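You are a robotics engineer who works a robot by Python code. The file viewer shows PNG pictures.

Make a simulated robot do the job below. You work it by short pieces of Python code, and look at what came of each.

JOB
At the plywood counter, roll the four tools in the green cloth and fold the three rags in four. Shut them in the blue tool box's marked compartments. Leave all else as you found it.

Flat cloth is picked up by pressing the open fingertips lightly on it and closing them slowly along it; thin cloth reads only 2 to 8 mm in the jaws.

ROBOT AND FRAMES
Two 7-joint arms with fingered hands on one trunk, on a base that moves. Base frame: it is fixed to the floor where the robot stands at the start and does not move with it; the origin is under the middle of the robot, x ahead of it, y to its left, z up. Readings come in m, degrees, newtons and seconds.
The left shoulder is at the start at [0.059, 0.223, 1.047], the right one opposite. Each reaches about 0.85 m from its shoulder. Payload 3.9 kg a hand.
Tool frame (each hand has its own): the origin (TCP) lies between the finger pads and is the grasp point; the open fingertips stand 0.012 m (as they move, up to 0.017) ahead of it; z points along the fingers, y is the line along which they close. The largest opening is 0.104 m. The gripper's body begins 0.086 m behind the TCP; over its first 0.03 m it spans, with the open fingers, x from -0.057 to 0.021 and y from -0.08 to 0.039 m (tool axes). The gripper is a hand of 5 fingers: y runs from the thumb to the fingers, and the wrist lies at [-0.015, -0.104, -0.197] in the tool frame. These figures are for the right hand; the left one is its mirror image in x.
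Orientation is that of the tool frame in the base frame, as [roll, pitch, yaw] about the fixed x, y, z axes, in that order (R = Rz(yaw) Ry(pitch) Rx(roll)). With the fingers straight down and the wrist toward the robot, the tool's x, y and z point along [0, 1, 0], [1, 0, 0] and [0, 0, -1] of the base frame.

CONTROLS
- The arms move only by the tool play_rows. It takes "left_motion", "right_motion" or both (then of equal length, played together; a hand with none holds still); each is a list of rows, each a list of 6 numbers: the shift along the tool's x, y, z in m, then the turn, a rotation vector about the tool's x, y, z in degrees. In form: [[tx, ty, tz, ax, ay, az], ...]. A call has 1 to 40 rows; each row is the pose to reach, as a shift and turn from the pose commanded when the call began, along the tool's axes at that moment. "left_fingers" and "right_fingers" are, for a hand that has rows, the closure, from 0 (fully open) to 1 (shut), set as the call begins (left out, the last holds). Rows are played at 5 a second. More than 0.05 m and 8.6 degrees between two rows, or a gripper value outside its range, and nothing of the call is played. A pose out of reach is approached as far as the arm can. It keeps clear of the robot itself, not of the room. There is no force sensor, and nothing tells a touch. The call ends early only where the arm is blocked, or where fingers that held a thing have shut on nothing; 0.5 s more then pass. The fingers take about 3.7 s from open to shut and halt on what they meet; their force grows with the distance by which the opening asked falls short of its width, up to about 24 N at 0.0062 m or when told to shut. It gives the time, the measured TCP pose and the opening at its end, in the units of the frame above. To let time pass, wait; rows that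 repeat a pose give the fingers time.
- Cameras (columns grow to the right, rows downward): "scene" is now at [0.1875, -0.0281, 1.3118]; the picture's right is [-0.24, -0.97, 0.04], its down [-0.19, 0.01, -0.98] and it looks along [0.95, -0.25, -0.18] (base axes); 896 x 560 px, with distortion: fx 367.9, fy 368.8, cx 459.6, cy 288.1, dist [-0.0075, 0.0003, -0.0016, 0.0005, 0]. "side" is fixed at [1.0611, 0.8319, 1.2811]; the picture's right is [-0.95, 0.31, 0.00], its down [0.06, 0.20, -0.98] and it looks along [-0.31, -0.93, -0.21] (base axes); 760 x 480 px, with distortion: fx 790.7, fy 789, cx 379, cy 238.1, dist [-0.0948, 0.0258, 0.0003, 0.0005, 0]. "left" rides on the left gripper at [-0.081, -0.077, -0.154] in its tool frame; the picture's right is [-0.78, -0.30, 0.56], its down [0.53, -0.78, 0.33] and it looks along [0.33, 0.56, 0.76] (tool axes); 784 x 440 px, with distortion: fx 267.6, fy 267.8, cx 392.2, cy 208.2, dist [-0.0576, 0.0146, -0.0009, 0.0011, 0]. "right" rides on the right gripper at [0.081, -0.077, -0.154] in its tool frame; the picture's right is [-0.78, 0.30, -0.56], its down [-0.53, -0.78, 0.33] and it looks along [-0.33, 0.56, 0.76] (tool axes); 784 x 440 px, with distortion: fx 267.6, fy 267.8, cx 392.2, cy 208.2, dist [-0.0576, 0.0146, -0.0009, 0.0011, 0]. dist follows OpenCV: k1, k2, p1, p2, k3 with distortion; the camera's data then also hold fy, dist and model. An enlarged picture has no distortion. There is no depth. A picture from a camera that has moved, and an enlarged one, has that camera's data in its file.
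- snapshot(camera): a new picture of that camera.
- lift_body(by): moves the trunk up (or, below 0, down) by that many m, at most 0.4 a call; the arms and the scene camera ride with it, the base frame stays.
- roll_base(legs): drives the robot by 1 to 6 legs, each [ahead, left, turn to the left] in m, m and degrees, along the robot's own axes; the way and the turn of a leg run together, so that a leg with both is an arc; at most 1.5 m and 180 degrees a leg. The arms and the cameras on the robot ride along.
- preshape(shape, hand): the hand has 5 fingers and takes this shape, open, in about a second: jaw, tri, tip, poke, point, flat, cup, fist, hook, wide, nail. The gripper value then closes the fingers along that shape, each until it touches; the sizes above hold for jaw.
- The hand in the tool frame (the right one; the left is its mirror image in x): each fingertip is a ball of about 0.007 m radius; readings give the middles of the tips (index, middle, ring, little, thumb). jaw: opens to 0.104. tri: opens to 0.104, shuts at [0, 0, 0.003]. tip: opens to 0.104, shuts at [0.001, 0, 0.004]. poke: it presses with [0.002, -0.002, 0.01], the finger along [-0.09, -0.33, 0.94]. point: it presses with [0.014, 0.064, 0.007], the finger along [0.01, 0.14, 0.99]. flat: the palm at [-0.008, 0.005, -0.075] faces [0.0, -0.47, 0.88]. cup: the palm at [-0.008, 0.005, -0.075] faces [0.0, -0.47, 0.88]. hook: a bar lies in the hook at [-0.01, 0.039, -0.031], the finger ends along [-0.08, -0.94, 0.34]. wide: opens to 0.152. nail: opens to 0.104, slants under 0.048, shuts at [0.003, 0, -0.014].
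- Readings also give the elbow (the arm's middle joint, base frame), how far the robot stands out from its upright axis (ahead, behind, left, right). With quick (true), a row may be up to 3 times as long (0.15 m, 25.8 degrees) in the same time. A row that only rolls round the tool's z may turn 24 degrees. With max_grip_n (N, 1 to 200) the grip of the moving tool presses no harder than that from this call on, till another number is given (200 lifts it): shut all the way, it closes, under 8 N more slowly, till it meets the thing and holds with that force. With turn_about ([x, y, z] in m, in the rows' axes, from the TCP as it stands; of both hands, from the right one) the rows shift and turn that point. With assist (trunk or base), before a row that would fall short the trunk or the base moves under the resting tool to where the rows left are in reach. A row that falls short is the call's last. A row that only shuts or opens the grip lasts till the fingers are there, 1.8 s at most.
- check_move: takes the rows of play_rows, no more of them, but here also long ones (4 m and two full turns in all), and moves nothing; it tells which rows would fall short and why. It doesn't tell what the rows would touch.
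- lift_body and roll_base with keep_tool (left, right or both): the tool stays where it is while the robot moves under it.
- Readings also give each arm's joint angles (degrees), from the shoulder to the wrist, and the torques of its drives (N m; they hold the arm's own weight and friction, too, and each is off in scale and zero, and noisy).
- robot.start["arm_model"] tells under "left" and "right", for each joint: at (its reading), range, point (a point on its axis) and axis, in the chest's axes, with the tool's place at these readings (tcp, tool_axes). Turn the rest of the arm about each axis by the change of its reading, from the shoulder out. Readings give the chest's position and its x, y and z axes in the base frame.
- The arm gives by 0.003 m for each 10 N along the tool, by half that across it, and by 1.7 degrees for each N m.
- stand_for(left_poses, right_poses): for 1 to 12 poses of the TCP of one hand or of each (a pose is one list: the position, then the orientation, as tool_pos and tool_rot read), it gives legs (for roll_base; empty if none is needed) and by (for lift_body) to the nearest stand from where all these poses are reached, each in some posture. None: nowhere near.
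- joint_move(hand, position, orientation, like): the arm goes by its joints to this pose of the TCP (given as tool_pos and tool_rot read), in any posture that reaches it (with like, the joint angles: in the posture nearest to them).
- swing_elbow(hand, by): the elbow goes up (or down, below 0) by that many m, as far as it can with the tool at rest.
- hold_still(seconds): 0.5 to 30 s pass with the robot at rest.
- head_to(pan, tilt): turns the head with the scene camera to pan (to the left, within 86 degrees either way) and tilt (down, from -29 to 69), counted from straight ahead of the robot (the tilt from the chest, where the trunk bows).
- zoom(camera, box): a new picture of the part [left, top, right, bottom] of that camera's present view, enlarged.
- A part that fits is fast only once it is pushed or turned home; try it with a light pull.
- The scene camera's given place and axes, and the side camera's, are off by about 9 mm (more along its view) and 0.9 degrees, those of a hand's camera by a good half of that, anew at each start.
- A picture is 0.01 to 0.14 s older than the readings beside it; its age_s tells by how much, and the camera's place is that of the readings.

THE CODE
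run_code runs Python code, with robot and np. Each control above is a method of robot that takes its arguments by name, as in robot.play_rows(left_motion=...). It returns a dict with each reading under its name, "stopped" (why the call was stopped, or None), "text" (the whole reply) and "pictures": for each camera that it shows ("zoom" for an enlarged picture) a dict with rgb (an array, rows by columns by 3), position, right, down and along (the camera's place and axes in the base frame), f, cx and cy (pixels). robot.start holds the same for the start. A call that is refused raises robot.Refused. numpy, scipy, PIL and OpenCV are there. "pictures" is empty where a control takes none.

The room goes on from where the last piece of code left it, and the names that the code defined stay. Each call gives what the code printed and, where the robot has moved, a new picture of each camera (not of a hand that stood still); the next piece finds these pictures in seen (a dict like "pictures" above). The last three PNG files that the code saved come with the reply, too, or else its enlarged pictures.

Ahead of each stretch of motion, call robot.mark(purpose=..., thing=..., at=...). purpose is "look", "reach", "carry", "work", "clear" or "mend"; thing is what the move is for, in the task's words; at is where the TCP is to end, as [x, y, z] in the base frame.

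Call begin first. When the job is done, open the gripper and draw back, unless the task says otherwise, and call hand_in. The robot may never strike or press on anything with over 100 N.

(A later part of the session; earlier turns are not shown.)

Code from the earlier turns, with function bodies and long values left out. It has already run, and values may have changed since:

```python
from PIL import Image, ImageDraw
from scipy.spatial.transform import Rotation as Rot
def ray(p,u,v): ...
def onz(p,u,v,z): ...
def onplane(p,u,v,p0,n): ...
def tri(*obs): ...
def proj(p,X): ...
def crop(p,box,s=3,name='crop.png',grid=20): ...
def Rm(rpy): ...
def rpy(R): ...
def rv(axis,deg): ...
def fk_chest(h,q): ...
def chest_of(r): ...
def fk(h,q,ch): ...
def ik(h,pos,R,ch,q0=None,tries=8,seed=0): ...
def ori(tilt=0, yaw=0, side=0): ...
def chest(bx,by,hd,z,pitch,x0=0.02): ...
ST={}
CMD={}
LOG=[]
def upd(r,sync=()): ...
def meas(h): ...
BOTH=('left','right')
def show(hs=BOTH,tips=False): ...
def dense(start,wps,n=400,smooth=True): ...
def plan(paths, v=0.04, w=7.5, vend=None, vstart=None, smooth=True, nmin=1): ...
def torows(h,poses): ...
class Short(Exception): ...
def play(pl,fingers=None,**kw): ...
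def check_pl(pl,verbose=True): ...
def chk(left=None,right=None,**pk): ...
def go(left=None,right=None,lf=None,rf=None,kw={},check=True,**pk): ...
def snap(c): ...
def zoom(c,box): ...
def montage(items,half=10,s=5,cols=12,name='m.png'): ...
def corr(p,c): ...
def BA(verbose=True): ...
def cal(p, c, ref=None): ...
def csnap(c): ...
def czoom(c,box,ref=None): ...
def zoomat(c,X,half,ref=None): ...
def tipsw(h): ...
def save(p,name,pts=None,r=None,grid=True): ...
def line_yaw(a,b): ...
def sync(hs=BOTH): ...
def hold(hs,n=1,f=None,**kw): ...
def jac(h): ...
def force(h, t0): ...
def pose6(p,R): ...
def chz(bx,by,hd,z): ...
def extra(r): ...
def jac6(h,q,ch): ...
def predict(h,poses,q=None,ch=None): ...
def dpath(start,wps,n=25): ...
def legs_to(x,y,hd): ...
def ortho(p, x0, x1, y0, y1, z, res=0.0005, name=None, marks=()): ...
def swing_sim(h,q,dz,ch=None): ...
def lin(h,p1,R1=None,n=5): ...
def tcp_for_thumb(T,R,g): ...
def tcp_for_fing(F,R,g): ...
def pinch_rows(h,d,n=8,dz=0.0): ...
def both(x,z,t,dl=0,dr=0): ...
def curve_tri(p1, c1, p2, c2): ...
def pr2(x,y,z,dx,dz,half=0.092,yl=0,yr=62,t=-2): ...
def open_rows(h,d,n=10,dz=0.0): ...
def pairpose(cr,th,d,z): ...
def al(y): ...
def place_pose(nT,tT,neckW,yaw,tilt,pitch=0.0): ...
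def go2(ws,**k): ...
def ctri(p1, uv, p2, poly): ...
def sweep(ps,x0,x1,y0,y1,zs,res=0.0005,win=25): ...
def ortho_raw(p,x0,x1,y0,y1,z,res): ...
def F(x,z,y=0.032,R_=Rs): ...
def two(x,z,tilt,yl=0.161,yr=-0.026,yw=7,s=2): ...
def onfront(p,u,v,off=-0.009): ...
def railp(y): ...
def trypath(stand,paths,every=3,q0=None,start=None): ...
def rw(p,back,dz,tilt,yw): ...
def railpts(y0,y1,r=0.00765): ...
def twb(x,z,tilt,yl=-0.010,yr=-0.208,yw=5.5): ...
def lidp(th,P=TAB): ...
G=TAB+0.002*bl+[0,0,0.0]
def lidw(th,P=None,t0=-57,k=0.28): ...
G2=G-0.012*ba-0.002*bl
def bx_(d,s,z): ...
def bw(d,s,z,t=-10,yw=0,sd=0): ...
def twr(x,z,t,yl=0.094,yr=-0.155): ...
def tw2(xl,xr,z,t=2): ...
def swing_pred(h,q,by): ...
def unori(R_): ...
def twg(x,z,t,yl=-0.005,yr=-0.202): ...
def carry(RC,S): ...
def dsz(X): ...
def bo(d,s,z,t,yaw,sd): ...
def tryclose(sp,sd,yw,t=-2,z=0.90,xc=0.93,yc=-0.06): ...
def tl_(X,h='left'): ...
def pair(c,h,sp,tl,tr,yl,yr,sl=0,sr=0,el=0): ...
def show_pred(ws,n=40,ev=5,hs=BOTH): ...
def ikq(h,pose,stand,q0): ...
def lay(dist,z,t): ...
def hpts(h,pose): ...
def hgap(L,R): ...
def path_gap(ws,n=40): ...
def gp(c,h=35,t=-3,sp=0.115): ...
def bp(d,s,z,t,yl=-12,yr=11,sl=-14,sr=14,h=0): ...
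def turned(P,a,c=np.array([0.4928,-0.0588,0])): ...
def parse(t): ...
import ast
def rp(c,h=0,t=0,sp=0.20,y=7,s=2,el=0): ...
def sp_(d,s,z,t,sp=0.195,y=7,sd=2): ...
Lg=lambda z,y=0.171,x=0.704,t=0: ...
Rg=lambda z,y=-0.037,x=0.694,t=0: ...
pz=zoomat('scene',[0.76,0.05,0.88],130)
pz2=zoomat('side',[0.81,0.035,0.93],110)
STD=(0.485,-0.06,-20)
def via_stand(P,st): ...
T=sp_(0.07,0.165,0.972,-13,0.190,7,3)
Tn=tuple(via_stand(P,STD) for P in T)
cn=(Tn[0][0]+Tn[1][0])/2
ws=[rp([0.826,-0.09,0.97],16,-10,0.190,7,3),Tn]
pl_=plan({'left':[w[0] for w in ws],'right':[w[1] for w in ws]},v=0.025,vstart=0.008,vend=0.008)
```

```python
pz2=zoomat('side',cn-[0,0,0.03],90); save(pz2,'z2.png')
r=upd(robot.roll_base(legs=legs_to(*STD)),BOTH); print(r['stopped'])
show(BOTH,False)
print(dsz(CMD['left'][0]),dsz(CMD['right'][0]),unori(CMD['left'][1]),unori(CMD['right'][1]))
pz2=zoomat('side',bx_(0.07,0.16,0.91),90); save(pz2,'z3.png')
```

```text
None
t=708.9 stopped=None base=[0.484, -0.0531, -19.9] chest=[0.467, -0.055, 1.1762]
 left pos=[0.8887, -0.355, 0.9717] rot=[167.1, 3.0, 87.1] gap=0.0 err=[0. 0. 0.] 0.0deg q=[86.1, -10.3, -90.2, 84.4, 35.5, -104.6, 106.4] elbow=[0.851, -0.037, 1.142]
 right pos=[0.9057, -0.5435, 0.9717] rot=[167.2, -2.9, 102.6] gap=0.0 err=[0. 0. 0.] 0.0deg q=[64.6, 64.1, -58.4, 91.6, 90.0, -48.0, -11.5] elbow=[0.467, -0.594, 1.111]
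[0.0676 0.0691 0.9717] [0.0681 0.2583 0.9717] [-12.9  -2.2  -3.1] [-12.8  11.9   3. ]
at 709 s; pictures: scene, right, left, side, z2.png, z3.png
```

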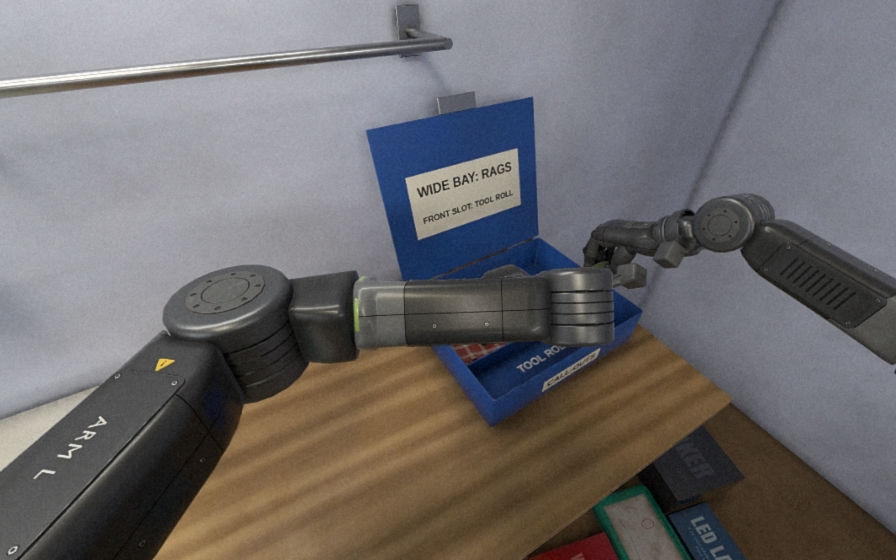

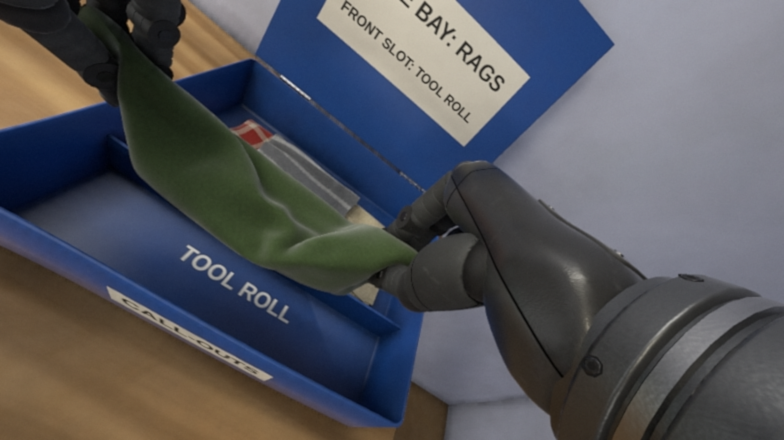

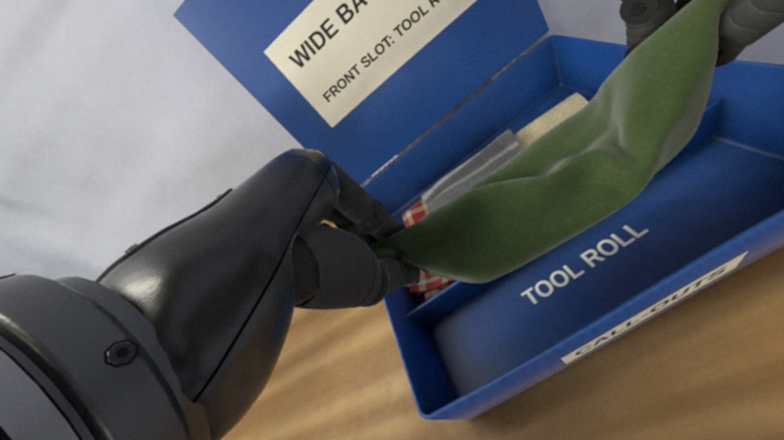

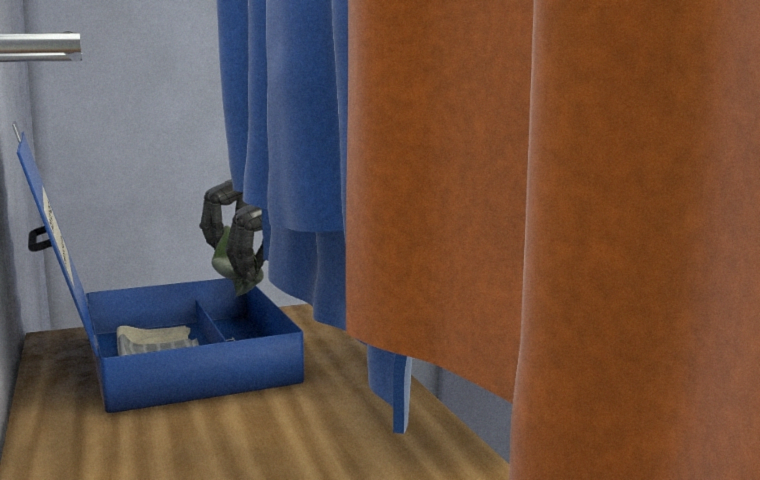

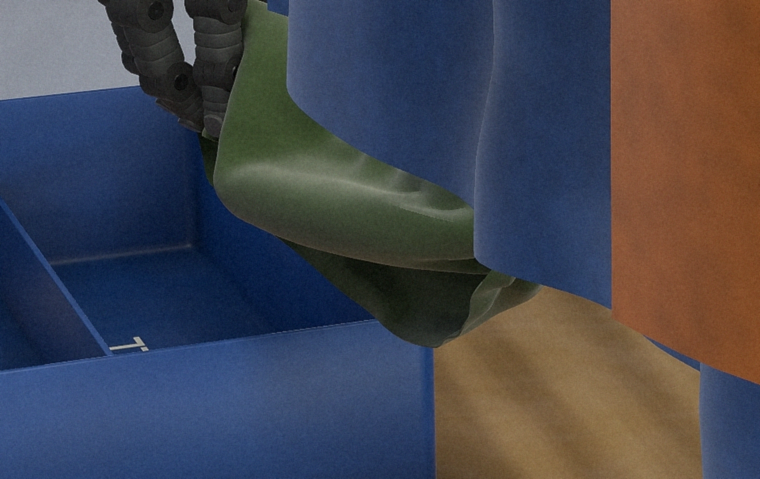

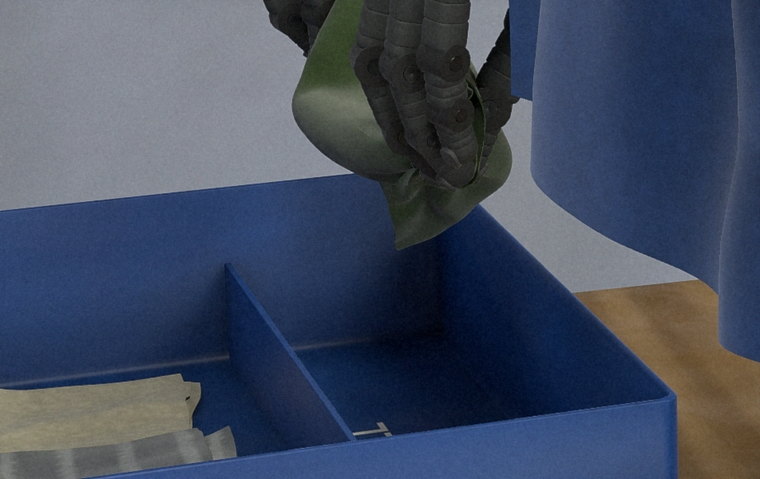

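```python
def boxlines(p,name):
    im=Image.fromarray(p['rgb']); d=ImageDraw.Draw(im)
    segs=[((0,0,.885),(0,.355,.885)),((0,0,.885),(.293,0,.885)),((0,.355,.885),(.293,.355,.885)),((.097,0,.8495),(.097,.355,.8495)),((.293,0,.885),(.293,.355,.885))]
    for a,b in segs:
        for t in np.linspace(0,1,25):
            X=bx_(*(np.array(a)*(1-t)+np.array(b)*t)); u,v=proj(p,X)[0]; d.ellipse([u-1.5,v-1.5,u+1.5,v+1.5],fill=(255,255,0))
    im.save(name)
boxlines(czoom('left',[360,130,784,440]),'z1.png')
boxlines(czoom('right',[0,100,470,440]),'z2.png')
boxlines(zoomat('side',bx_(0.1,0.16,0.87),130),'z3.png')
```

```text
at 709 s; pictures: z1.png, z2.png, z3.png
```

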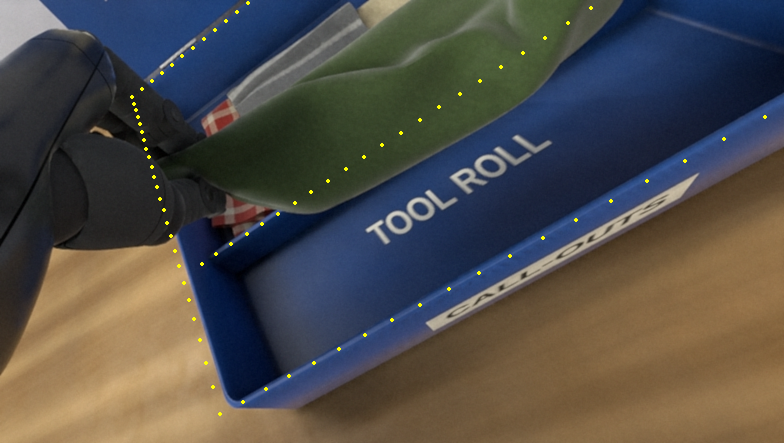

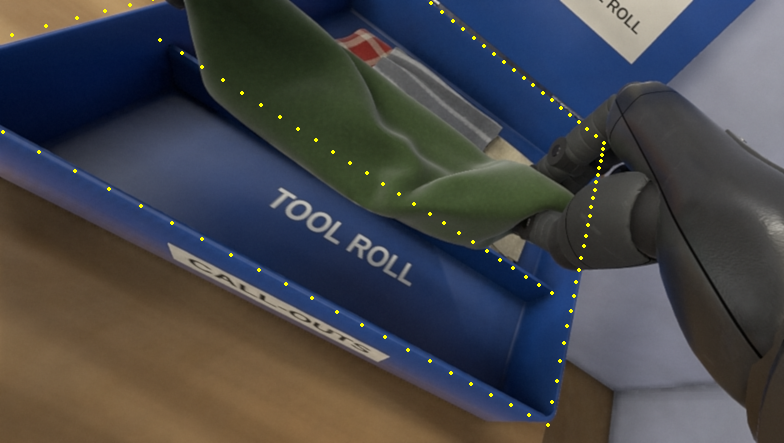

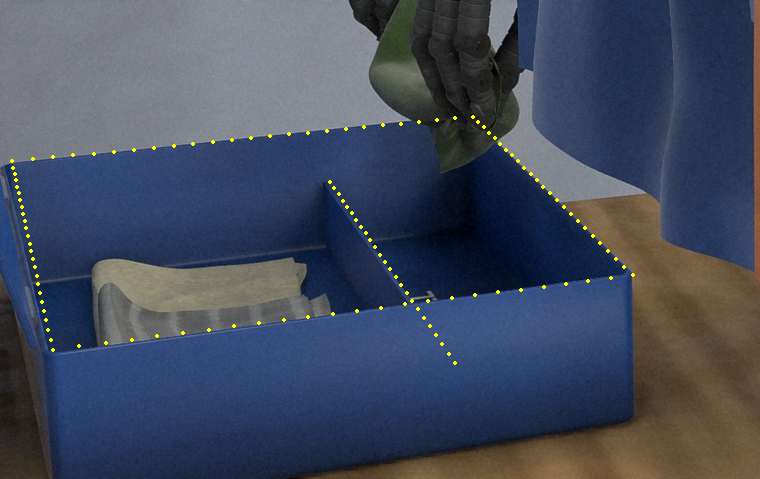

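```python
def sl(d,z,t,sp=0.190): return sp_(d,0.178,z,t,sp,7,3)
ws=[sl(0.066,0.93,-6),sl(0.064,0.89,1),sl(0.061,0.862,6)]
full=ws+[sl(0.054,0.833,10)]
show_pred(full,n=15,ev=5); print(path_gap(full))
if chk(left=[w[0] for w in full],right=[w[1] for w in full],v=0.015,w=3):
    go2(ws,v=0.016,w=3.5,vstart=0.008,vend=0.007)
    show(BOTH,True)
    pz=czoom('left',[330,20,784,440]); save(pz,'z1.png')
    pz=czoom('right',[0,0,480,440]); save(pz,'z2.png')
    boxlines(zoomat('side',bx_(0.06,0.16,0.88),90),'z3.png')
```

```text
left
    [  86.  -11.  -90.   84.   35. -104.  106.] [ 0.851 -0.04   1.141] [ 0.744 -0.324  1.14 ] 0.0
    [ 81. -12. -90.  76.  38. -98. 104.] [ 0.842 -0.046  1.116] [ 0.769 -0.34   1.11 ] 0.0
    [ 76. -12. -89.  70.  41. -92. 101.] [ 0.838 -0.041  1.089] [ 0.796 -0.341  1.076] 0.0
    [ 72. -12. -89.  65.  43. -87.  98.] [ 0.83  -0.041  1.068] [ 0.809 -0.343  1.044] 0.0
right
    [ 64.  64. -58.  91.  90. -48. -12.] [ 0.467 -0.595  1.11 ] [ 0.769 -0.598  1.14 ] 0.0
    [ 65.  60. -61.  84.  89. -53. -15.] [ 0.49 -0.59  1.1 ] [ 0.792 -0.608  1.11 ] 0.0
    [ 65.  54. -65.  77.  85. -57. -15.] [ 0.516 -0.58   1.089] [ 0.818 -0.602  1.076] 0.0
    [ 64.  51. -68.  72.  84. -59. -15.] [ 0.531 -0.573  1.079] [ 0.831 -0.598  1.044] 0.0
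(39, 40, array([0.005, 0.   , 0.   ]))
check 10 rows: every row is in reach
t=711.5 stopped=None base=[0.484, -0.0531, -19.9] chest=[0.4673, -0.0549, 1.1768]
 left pos=[0.8836, -0.3693, 0.8621] rot=[-174.2, 3.1, 88.1] gap=0.0 err=[0.2 0.2 0.1] 0.3deg q=[75.1, -11.2, -88.6, 69.6, 41.3, -90.6, 100.0] elbow=[0.837, -0.037, 1.083]
   tips=[[0.8877, -0.3752, 0.8562], [0.8881, -0.3587, 0.8575], [0.8841, -0.3423, 0.8596], [0.888, -0.3272, 0.8714], [0.8753, -0.3696, 0.859]] tq=[23.46, -0.43, 5.26, 2.16, -0.61, -0.05, 0.11]
 right pos=[0.8998, -0.559, 0.862] rot=[-173.9, -2.9, 101.7] gap=0.0 err=[-0.1 -0.3  0. ] 0.1deg q=[64.6, 53.3, -65.1, 76.1, 83.8, -58.7, -14.2] elbow=[0.521, -0.576, 1.086]
   tips=[[0.904, -0.5511, 0.8566], [0.9044, -0.5695, 0.8567], [0.9047, -0.5873, 0.8603], [0.9114, -0.5995, 0.8722], [0.8916, -0.5607, 0.8591]] tq=[21.34, 5.87, 5.68, 0.38, 0.29, 0.54, 0.04]
at 712 s; pictures: scene, right, left, side, z1.png, z2.png, z3.png
```

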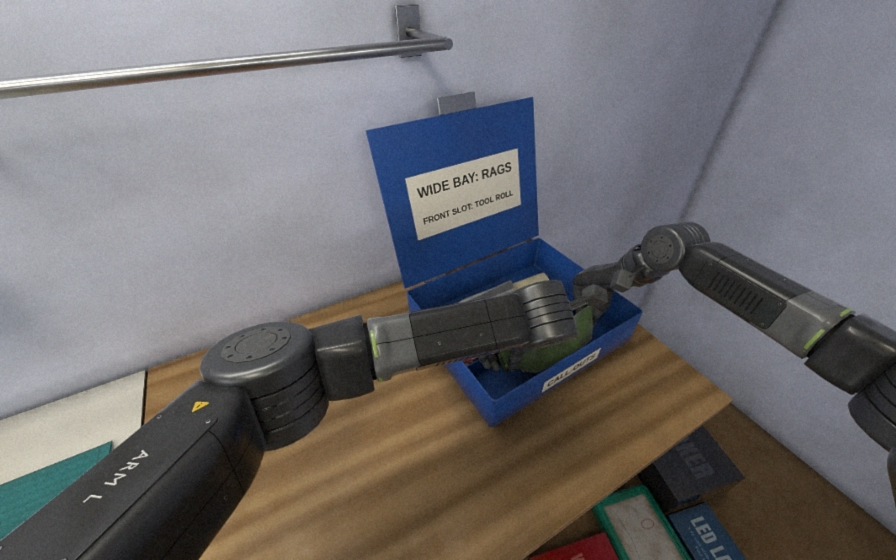

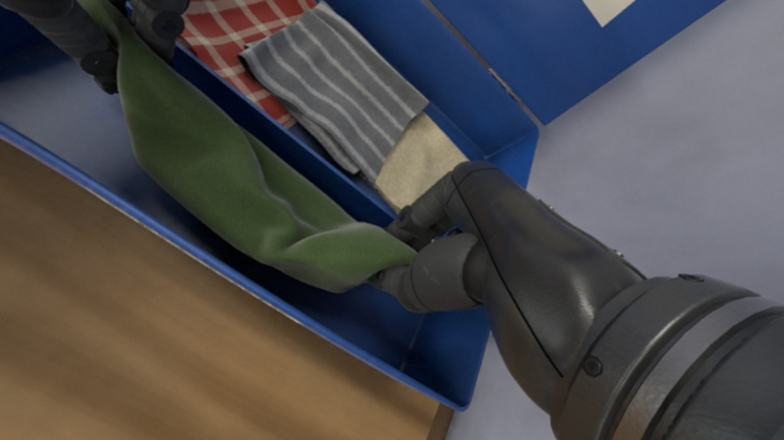

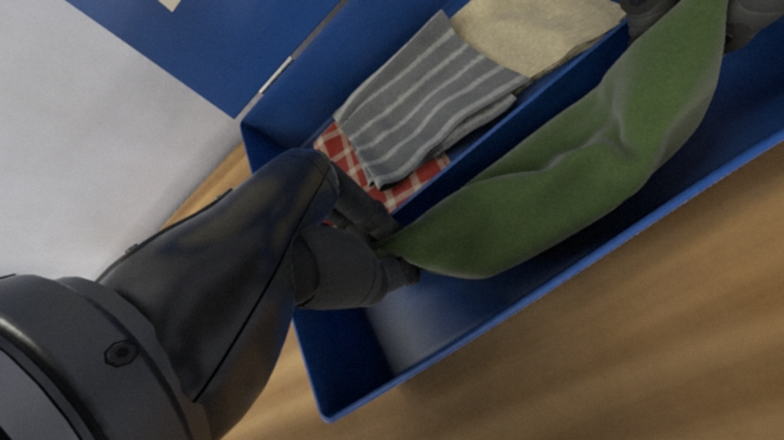

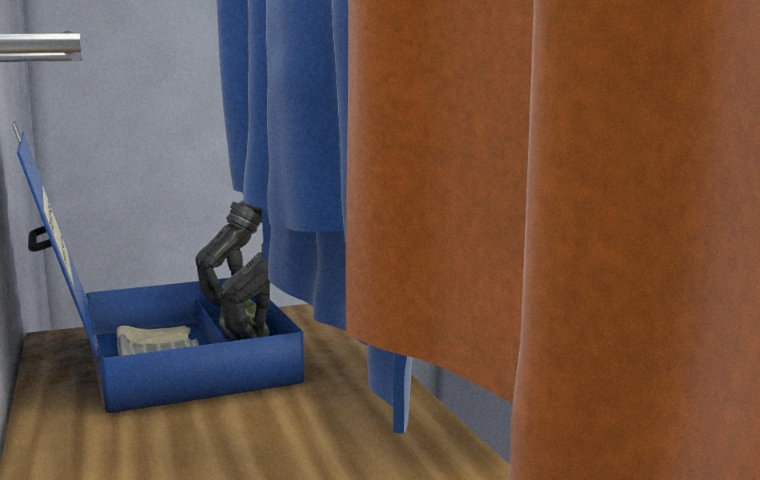

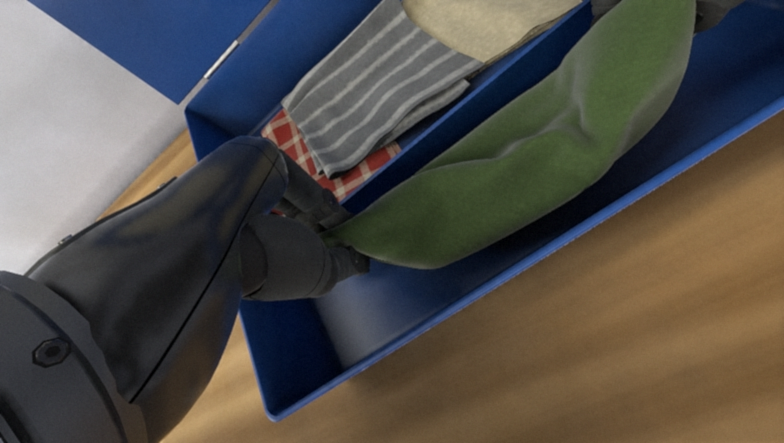

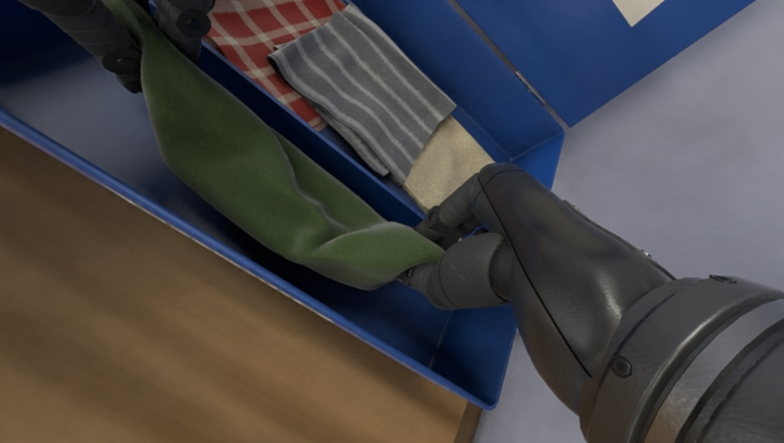

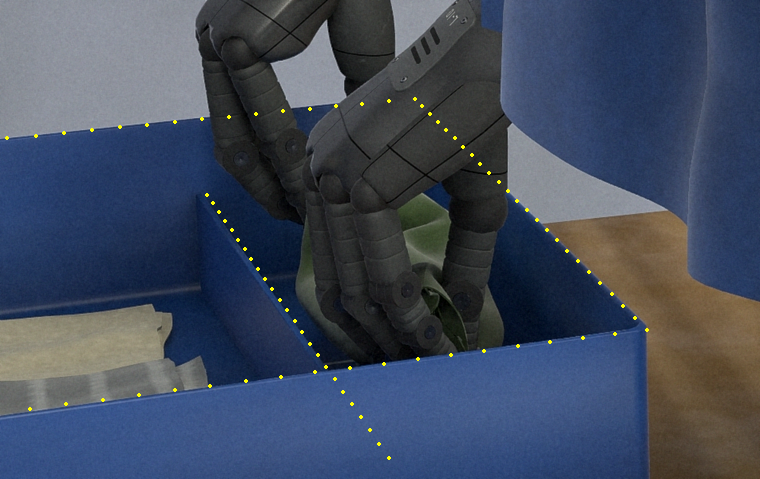

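```python
pz=zoomat('side',bx_(0.06,0.16,0.905),80)
im=Image.fromarray(pz['rgb']); d=ImageDraw.Draw(im)
for h,col in (('left',(255,255,0)),('right',(255,0,255))):
    D=dsz(meas(h)[0]); 
    for dd in (-0.05,-0.04,-0.03,0,0.03,0.04,0.05):
        for dz in (0,0.015,0.03,0.045,0.06):
            u,v=proj(pz,bx_(D[0]+dd,D[1],D[2]+dz))[0]; d.ellipse([u-2,v-2,u+2,v+2],fill=col)
im.save('z3.png')
```

```text
at 712 s; pictures: z3.png
```

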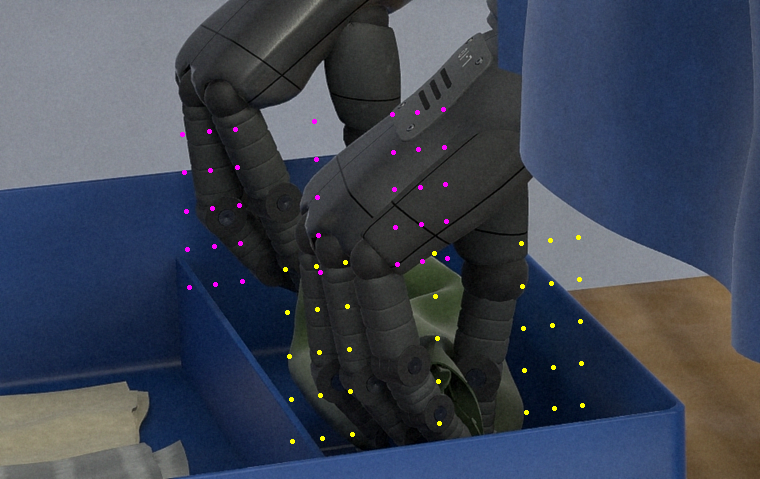

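```python
go2([sl(0.056,0.847,4,0.192),sl(0.046,0.832,2,0.196)],v=0.008,w=2,vstart=0.005,vend=0.004)
show(BOTH,True)
pz=czoom('left',[330,20,784,440]); save(pz,'z1.png')
pz=czoom('right',[0,0,480,440]); save(pz,'z2.png')
boxlines(zoomat('side',bx_(0.06,0.16,0.88),90),'z3.png')
```

```text
t=713.2 stopped=None base=[0.484, -0.0531, -19.9] chest=[0.467, -0.0549, 1.1767]
 left pos=[0.8688, -0.367, 0.8323] rot=[-178.0, 3.3, 88.0] gap=0.0 err=[0.6 0.8 0.3] 0.3deg q=[71.8, -11.9, -92.7, 71.5, 35.7, -90.6, 105.0] elbow=[0.829, -0.038, 1.065]
   tips=[[0.8733, -0.3729, 0.8268], [0.8735, -0.3564, 0.8279], [0.8694, -0.34, 0.8297], [0.8725, -0.3248, 0.8416], [0.8608, -0.3673, 0.8287]] tq=[21.35, -2.07, 5.33, 1.45, -0.73, -0.13, -0.08]
 right pos=[0.8856, -0.564, 0.8324] rot=[-178.0, -3.2, 101.9] gap=0.0 err=[ 0.4 -1.   0.4] 0.2deg q=[58.1, 56.4, -63.4, 78.1, 86.0, -50.6, -18.0] elbow=[0.496, -0.579, 1.073]
   tips=[[0.8902, -0.556, 0.8275], [0.8906, -0.5744, 0.8273], [0.8906, -0.5923, 0.8305], [0.8965, -0.6047, 0.8426], [0.8776, -0.5657, 0.8289]] tq=[20.24, 6.76, 5.43, 0.85, 0.13, 0.53, 0.09]
at 713 s; pictures: scene, right, left, side, z1.png, z2.png, z3.png
```

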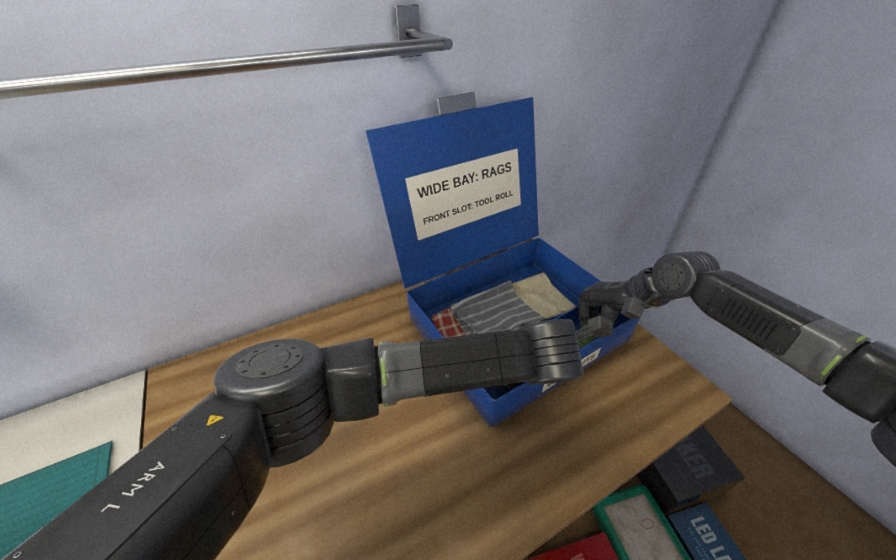

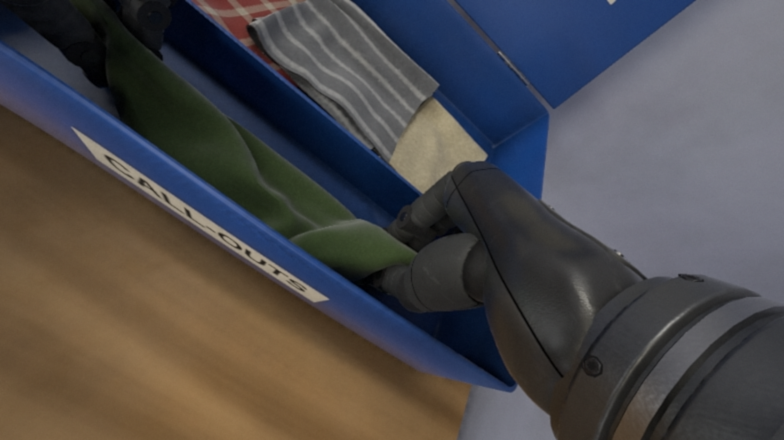

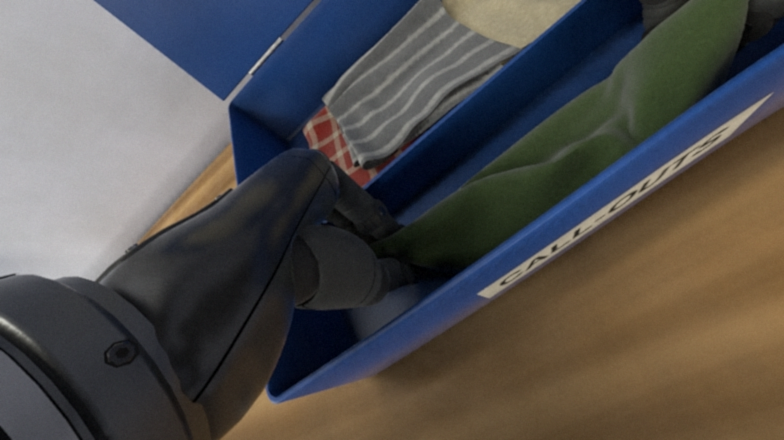

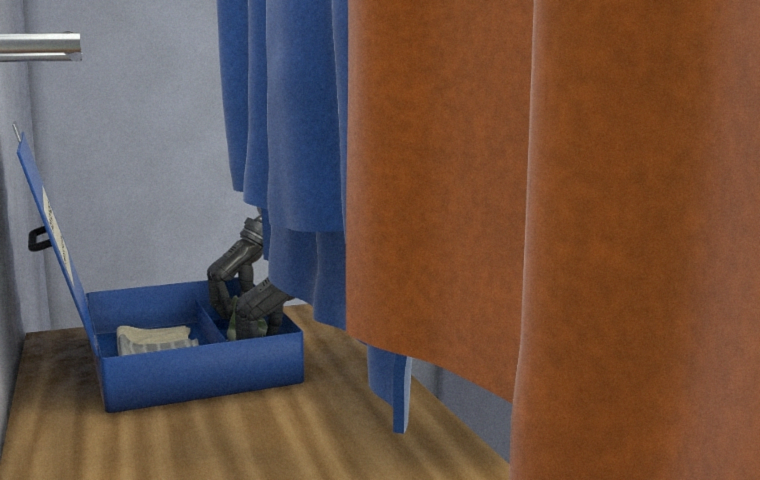

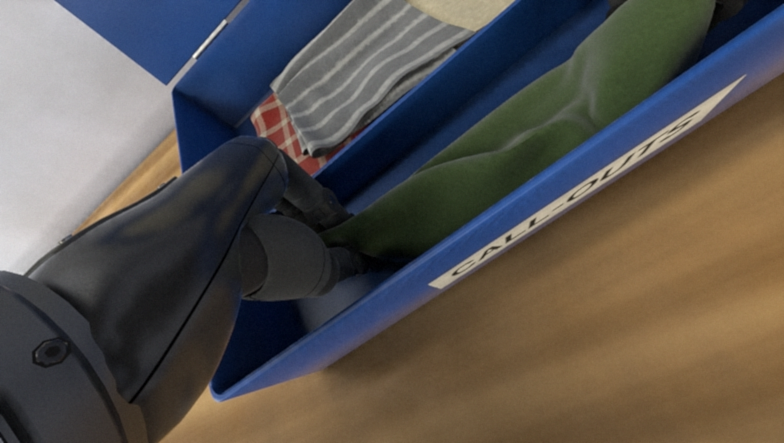

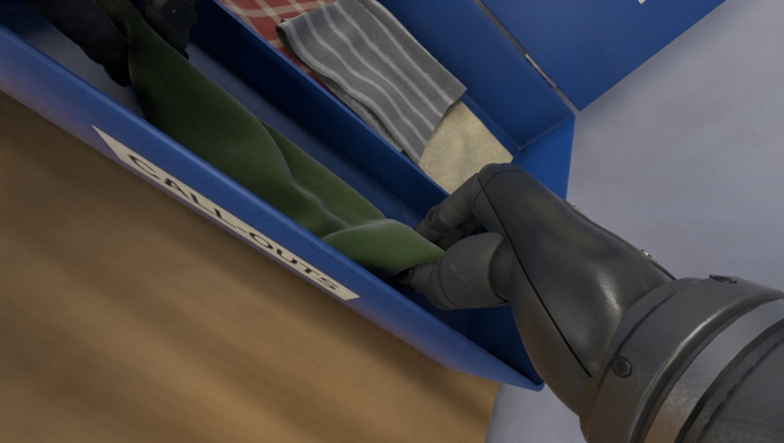

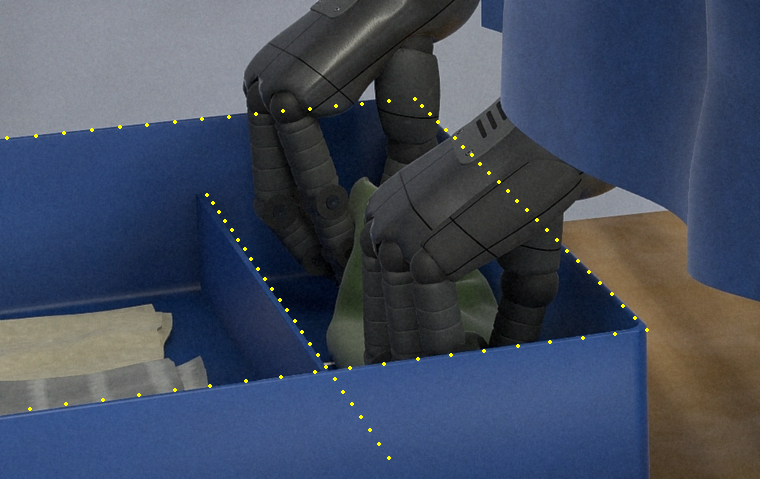

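```python
robot.mark(purpose='clear',thing='tool roll',at=list(map(float,bx_(0.06,0.178,0.94))))
go2([sl(0.049,0.833,2,0.198)],lf=0.73,rf=0.73,v=0.004,nmin=5)
show(BOTH,False)
go2([sl(0.052,0.855,2,0.204),sl(0.058,0.885,0,0.212),sl(0.066,0.935,-6,0.225)],lf=0.62,rf=0.62,v=0.016,w=3,vstart=0.005,vend=0.012)
show(BOTH,False)
pz=czoom('left',[330,20,784,440]); save(pz,'z1.png')
pz=czoom('right',[0,0,480,440]); save(pz,'z2.png')
boxlines(zoomat('side',bx_(0.06,0.16,0.88),90),'z3.png')
```

```text
t=715.5 stopped=None base=[0.4839, -0.0531, -19.9] chest=[0.4683, -0.0547, 1.1768]
 left pos=[0.8713, -0.3667, 0.8326] rot=[-177.7, 3.2, 88.1] gap=0.027 err=[ 0.2 -0.2 -0.4] 0.4deg q=[71.9, -11.8, -92.4, 71.2, 35.9, -90.5, 104.7] elbow=[0.829, -0.038, 1.065]
 right pos=[0.8896, -0.5632, 0.8326] rot=[-177.5, -3.1, 101.7] gap=0.0274 err=[ 1.3  0.6 -0.4] 0.5deg q=[58.7, 55.7, -63.7, 77.5, 85.4, -51.2, -17.3] elbow=[0.5, -0.578, 1.073]
t=717.6 stopped=None base=[0.484, -0.0531, -19.9] chest=[0.4672, -0.0548, 1.1762]
 left pos=[0.8876, -0.3511, 0.9354] rot=[174.1, 3.0, 87.7] gap=0.0389 err=[0.8 0.5 0.4] 0.1deg q=[81.6, -8.8, -88.6, 82.3, 36.9, -101.5, 104.7] elbow=[0.852, -0.029, 1.117]
 right pos=[0.9068, -0.5763, 0.9352] rot=[174.2, -3.1, 102.3] gap=0.0389 err=[ 0.4 -0.6  0.2] 0.2deg q=[65.1, 59.6, -59.1, 80.8, 91.1, -54.3, -18.6] elbow=[0.49, -0.589, 1.102]
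at 718 s; pictures: scene, right, left, side, z1.png, z2.png, z3.png
```

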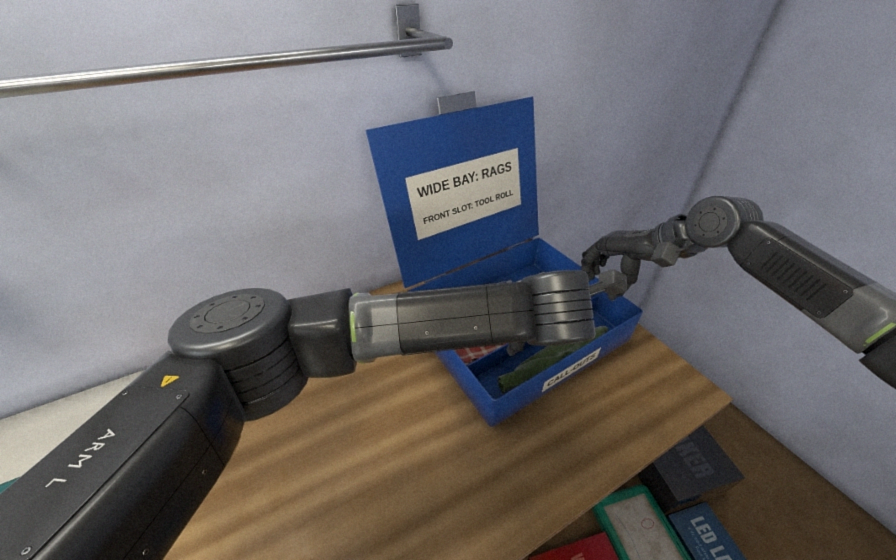

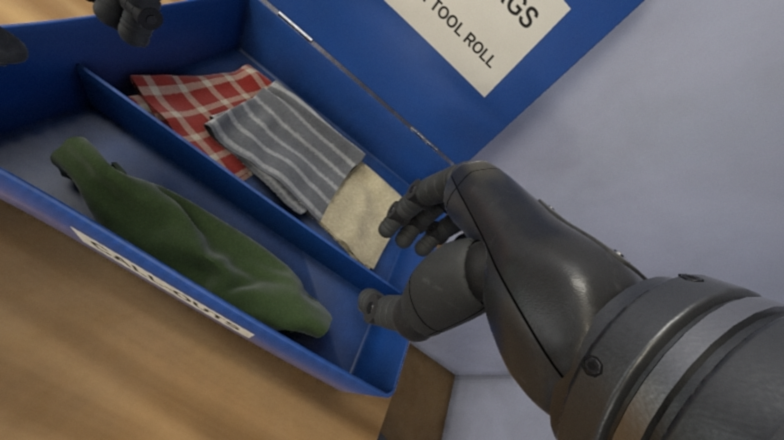

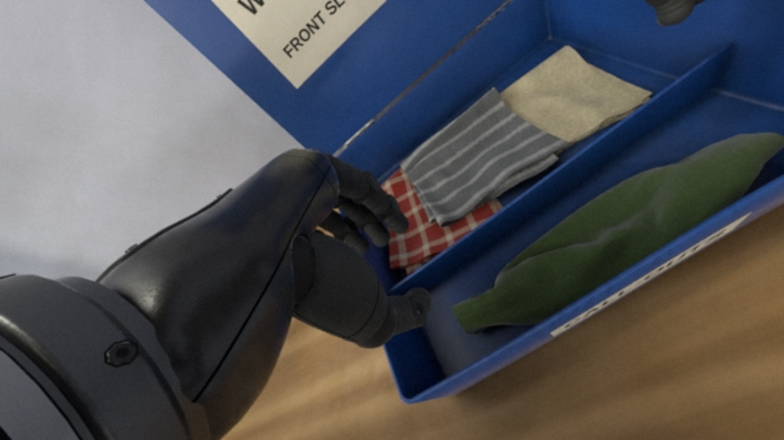

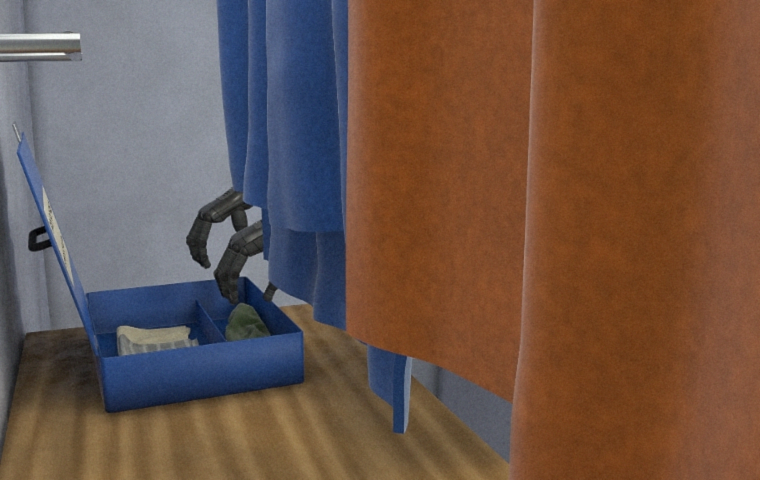

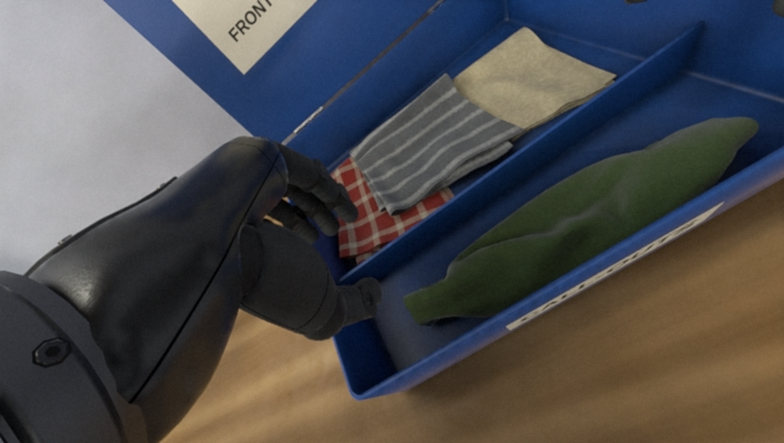

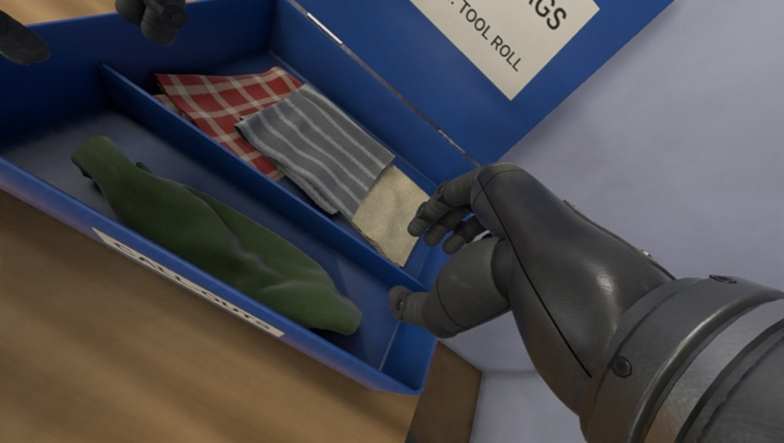

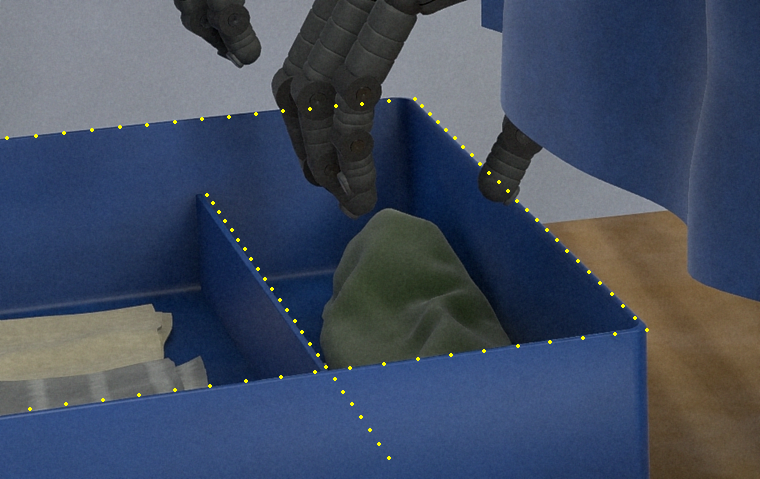

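```python
print(G,G2,dsz(G),dsz(G2))
for i,t in enumerate(LOG):
    d=parse(t)
    try:
        R_=np.array(ast.literal_eval(d['right_tool_pos'].split(']')[0]+']'))
    except Exception as e: continue
    if R_[1]<-0.40 and float(d['time'].split()[0])<660:
        ro=unori(Rot.from_euler('xyz',ast.literal_eval(d['right_tool_rot'].split(']')[0]+']'),degrees=True).as_matrix())
        print(i,d['time'],R_,dsz(R_),ro,d['right_finger_gap'],d['right_joint angles'],d['right_elbow'],d['robot x, y, heading'],d['chest position'][-8:])
```

```text
[ 0.819  -0.4738  0.887 ] [ 0.8181 -0.4859  0.887 ] [-0.0122  0.1813  0.887 ] [-0.0141  0.1934  0.887 ]
0 7.7 [ 0.3573 -0.4266  1.1803] [-0.468   0.0941  1.1803] [0.1 0.  0.3] 0.1036 [39.7, 105.5, -20.3, 119.0, 95.9, -67.2, 24.8] [-0.025, -0.541, 1.313] [-0.002, 0.0018, -0.1]  1.2383]
1 14.5 [ 0.7167 -0.5253  0.8508] [-0.1186  0.2237  0.8508] [ 0.1 -1.4  0.1] 0.0429 [39.3, 96.0, -81.5, 109.9, 36.0, -18.0, 57.3] [0.394, -0.591, 1.252] [0.3858, -0.0411, 0.1]  1.2384]
2 15.8 [ 0.7203 -0.525   0.8122] [-0.115   0.2237  0.8122] [-0.4 -1.5  0.1] 0.0429 [38.9, 90.8, -85.6, 104.9, 20.7, -15.9, 71.2] [0.412, -0.591, 1.2279] [0.3858, -0.0411, 0.1]  1.2383]
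3 18.2 [ 0.7208 -0.5244  0.8133] [-0.1145  0.2232  0.8133] [-0.5 -1.5  0.1] 0.0063 [38.9, 90.9, -85.4, 105.0, 21.1, -16.0, 70.9] [0.412, -0.591, 1.2279] [0.3858, -0.0411, 0.1]  1.2384]
21 71.7 [ 1.2031 -0.5403  0.8493] [0.3646 0.2811 0.8493] [-6.7 -1.9  0.3] 0.0303 [96.2, 65.5, -86.7, 59.0, 86.0, -45.5, 4.3] [0.772, -0.539, 1.039] [0.4939, -0.0583, 7.7]  1.0536]
22 73.2 [ 1.2069 -0.5429  0.8143] [0.3682 0.284  0.8143] [-6.8 -1.9  0.3] 0.0303 [93.7, 64.1, -89.9, 56.1, 89.3, -40.3, 2.5] [0.779, -0.534, 1.03] [0.4939, -0.0583, 7.7]  1.0532]
23 74.8 [ 1.2071 -0.5424  0.8144] [0.3684 0.2835 0.8144] [-6.8 -1.8  0.2] 0.0081 [93.7, 64.1, -89.9, 56.2, 89.3, -40.2, 2.5] [0.779, -0.534, 1.03] [0.4939, -0.0583, 7.7]  1.0531]
183 451.5 [ 0.7672 -0.4786  0.8893] [-0.0642  0.1816  0.8893] [-56.8   5.8  -0.2] 0.0374 [22.8, 85.8, -102.6, 107.5, -94.3, -81.9, 159.6] [0.497, -0.605, 1.195] [0.4928, -0.0588, -2.1] , 1.237]
184 452.8 [ 0.8197 -0.4738  0.8872] [-0.0115  0.1814  0.8872] [-56.8   5.8  -0.2] 0.0252 [26.7, 82.8, -98.1, 105.3, -91.0, -74.1, 159.3] [0.508, -0.603, 1.182] [0.4928, -0.0588, -2.1] , 1.237]
185 454.3 [ 0.8194 -0.4736  0.8873] [-0.0118  0.1812  0.8873] [-56.9   5.8  -0.2] 0.0115 [26.7, 82.8, -98.1, 105.4, -91.1, -74.2, 159.3] [0.508, -0.603, 1.182] [0.4928, -0.0588, -2.1] , 1.237]
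186 455.7 [ 0.8203 -0.4733  0.908 ] [-0.0109  0.181   0.908 ] [-55.6   6.   -0.4] 0.0118 [27.6, 86.8, -96.9, 110.1, -90.1, -70.9, 158.2] [0.499, -0.606, 1.202] [0.4928, -0.0588, -2.1] , 1.237]
187 458.4 [ 0.956  -0.4607  1.1434] [0.1254 0.1802 1.1434] [-41.7   5.6   0.1] 0.0115 [21.9, 102.9, -32.7, 123.9, -5.8, -19.2, 104.7] [0.477, -0.601, 1.301] [0.4928, -0.0588, -2.1]  1.2363]
188 464.2 [ 1.1646 -0.4404  1.1965] [0.335  0.1782 1.1965] [-30.2   5.6  -0.2] 0.0126 [108.2, 54.9, -103.9, 75.6, 76.0, -28.5, 25.5] [0.682, -0.544, 1.295] [0.4928, -0.0588, -2.1] , 1.237]
189 466.7 [ 1.1873 -0.4501  1.1957] [0.3567 0.1898 1.1957] [-29.9   5.6  -0. ] 0.03 [106.8, 51.1, -103.8, 67.2, 84.8, -27.1, 16.2] [0.7, -0.531, 1.296] [0.4928, -0.0588, -2.1]  1.2379]
190 467.1 [ 1.1872 -0.4501  1.1958] [0.3566 0.1898 1.1958] [-29.9   5.6  -0.1] 0.03 [106.8, 51.1, -103.8, 67.2, 84.8, -27.1, 16.2] [0.7, -0.531, 1.296] [0.4928, -0.0588, -2.1]  1.2379]
191 468.3 [ 1.2091 -0.4478  1.189 ] [0.3787 0.1894 1.189 ] [-35.7   5.6   0.1] 0.03 [103.2, 49.6, -103.2, 64.8, 79.8, -18.7, 20.1] [0.71, -0.525, 1.284] [0.4928, -0.0588, -2.1]  1.2379]
192 470.0 [ 1.1709 -0.4496  1.229 ] [0.3405 0.1879 1.229 ] [-35.1   8.3  -0.4] 0.03 [109.3, 55.5, -103.1, 72.8, 84.7, -24.3, 15.0] [0.679, -0.546, 1.299] [0.4928, -0.0588, -2.1]  1.2379]
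197 485.8 [ 1.0738 -0.532   0.9995] [0.2365 0.2615 0.9995] [-15.1   4.9  -0.2] 0.0 [95.5, 66.9, -110.9, 78.4, 88.7, -22.7, 8.0] [0.631, -0.579, 1.243] [0.4928, -0.0588, -2.1]  1.2366]
198 489.6 [ 0.8935 -0.5418  0.9484] [0.0561 0.2556 0.9484] [-4.8  5.  -0. ] 0.0 [95.3, 92.3, -113.3, 106.0, 75.1, -31.2, 13.5] [0.49, -0.608, 1.23] [0.4928, -0.0588, -2.1]  1.2376]
199 494.2 [ 1.0695 -0.5267  0.8234] [0.2327 0.2559 0.8234] [-6.9  5.  -0. ] 0.0 [72.4, 53.4, -106.8, 57.9, 107.6, -14.2, -11.9] [0.685, -0.539, 1.167] [0.4928, -0.0588, -2.1]  1.2369]
200 495.7 [ 1.0694 -0.527   0.8282] [0.2326 0.2562 0.8282] [-11.9   5.2  -0.2] 0.0237 [71.0, 55.8, -106.1, 61.5, 106.4, -7.7, -11.8] [0.673, -0.547, 1.166] [0.4928, -0.0588, -2.1]  1.2369]
201 497.5 [ 1.0653 -0.5271  0.8746] [0.2285 0.2559 0.8746] [-13.9   5.2  -0.1] 0.0237 [88.8, 58.0, -128.0, 70.0, 104.8, -2.1, -0.3] [0.672, -0.557, 1.22] [0.4928, -0.0588, -2.1]  1.2374]
202 499.0 [ 0.9949 -0.5396  0.8459] [0.1573 0.2622 0.8459] [2.  5.1 0.2] 0.0237 [86.3, 63.4, -121.6, 74.2, 97.3, -20.7, 2.5] [0.646, -0.571, 1.216] [0.4928, -0.0588, -2.1]  1.2373]
203 500.9 [ 0.9975 -0.5649  0.8217] [0.1577 0.2876 0.8217] [2.  5.1 0.2] 0.0237 [77.4, 62.0, -113.6, 65.5, 109.2, -21.0, -13.3] [0.65, -0.567, 1.192] [0.4928, -0.0588, -2.1]  1.2373]
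204 502.7 [ 0.9999 -0.5513  0.8844] [0.1612 0.2743 0.8844] [ 0.3  5.1 -0.2] 0.0237 [90.8, 66.6, -120.4, 76.4, 96.8, -24.2, 1.2] [0.631, -0.579, 1.228] [0.4928, -0.0588, -2.1]  1.2369]
236 595.2 [ 0.8842 -0.5444  0.985 ] [0.0466 0.2574 0.985 ] [-6.2  5.2 -0.1] 0.0 [81.9, 96.2, -94.6, 109.3, 79.0, -34.7, 10.4] [0.468, -0.607, 1.238] [0.4928, -0.0588, -2.1]  1.2368]
237 600.7 [ 1.0751 -0.5275  0.837 ] [0.2382 0.2572 0.837 ] [-9.8  5.2 -0.1] 0.0 [67.0, 55.5, -94.9, 59.9, 97.5, -15.7, -8.6] [0.671, -0.546, 1.155] [0.4928, -0.0588, -2.1]  1.2364]
238 602.1 [ 1.0701 -0.5292  0.8379] [0.2331 0.2584 0.8379] [-13.7   5.2  -0.2] 0.0274 [65.4, 57.8, -95.0, 63.1, 96.0, -10.0, -7.3] [0.659, -0.553, 1.154] [0.4928, -0.0588, -2.1]  1.2364]
239 605.2 [ 1.0219 -0.5195  0.8943] [0.1859 0.2445 0.8943] [  1.8  62.  -19.9] 0.0274 [68.0, 63.5, -83.6, 67.7, 117.5, -43.9, -84.3] [0.638, -0.57, 1.176] [0.4928, -0.0588, -2.1] , 1.236]
240 607.1 [ 1.0344 -0.5153  0.8331] [0.1987 0.2415 0.8331] [ -0.8  66.8 -14.1] 0.0466 [61.6, 50.3, -77.1, 42.9, 126.9, -55.9, -102.4] [0.686, -0.527, 1.132] [0.4928, -0.0588, -2.1]  1.2361]
241 610.5 [ 1.0374 -0.5141  0.8323] [0.2018 0.2405 0.8323] [ -0.7  66.8 -14.1] 0.0 [61.7, 49.5, -76.9, 41.7, 126.8, -56.1, -102.7] [0.689, -0.524, 1.131] [0.4928, -0.0588, -2.1] , 1.236]
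242 611.7 [ 1.0411 -0.5078  0.8591] [0.2061 0.2346 0.8591] [ -0.9  65.1 -14. ] 0.0 [64.9, 52.4, -79.9, 48.2, 125.9, -54.0, -96.2] [0.683, -0.535, 1.148] [0.4928, -0.0588, -2.1]  1.2374]
243 614.2 [ 1.0109 -0.5009  1.0146] [0.1766 0.2251 1.0146] [ 0.  45.   8.3] 0.0 [83.4, 59.7, -83.5, 57.3, 121.0, -71.2, -53.3] [0.667, -0.56, 1.218] [0.4928, -0.0588, -2.1]  1.2377]
at 718 s; pictures: none, as the robot has not moved
```

```python
pz=zoomat('scene',[1.21,-0.44,1.19],60); save(pz,'z1.png')
pz=zoomat('side',[1.21,-0.44,1.17],70); save(pz,'z2.png')
mk=[bx_(d,s,0.82) for d in (0,0.097,0.293) for s in (0,0.355)]
ortho(czoom('right',[0,0,480,440]),0.80,1.16,-0.66,-0.26,0.82,0.0005,'o2.png',marks=mk)
```

```text
at 718 s; pictures: z1.png, z2.png, o2.png
```

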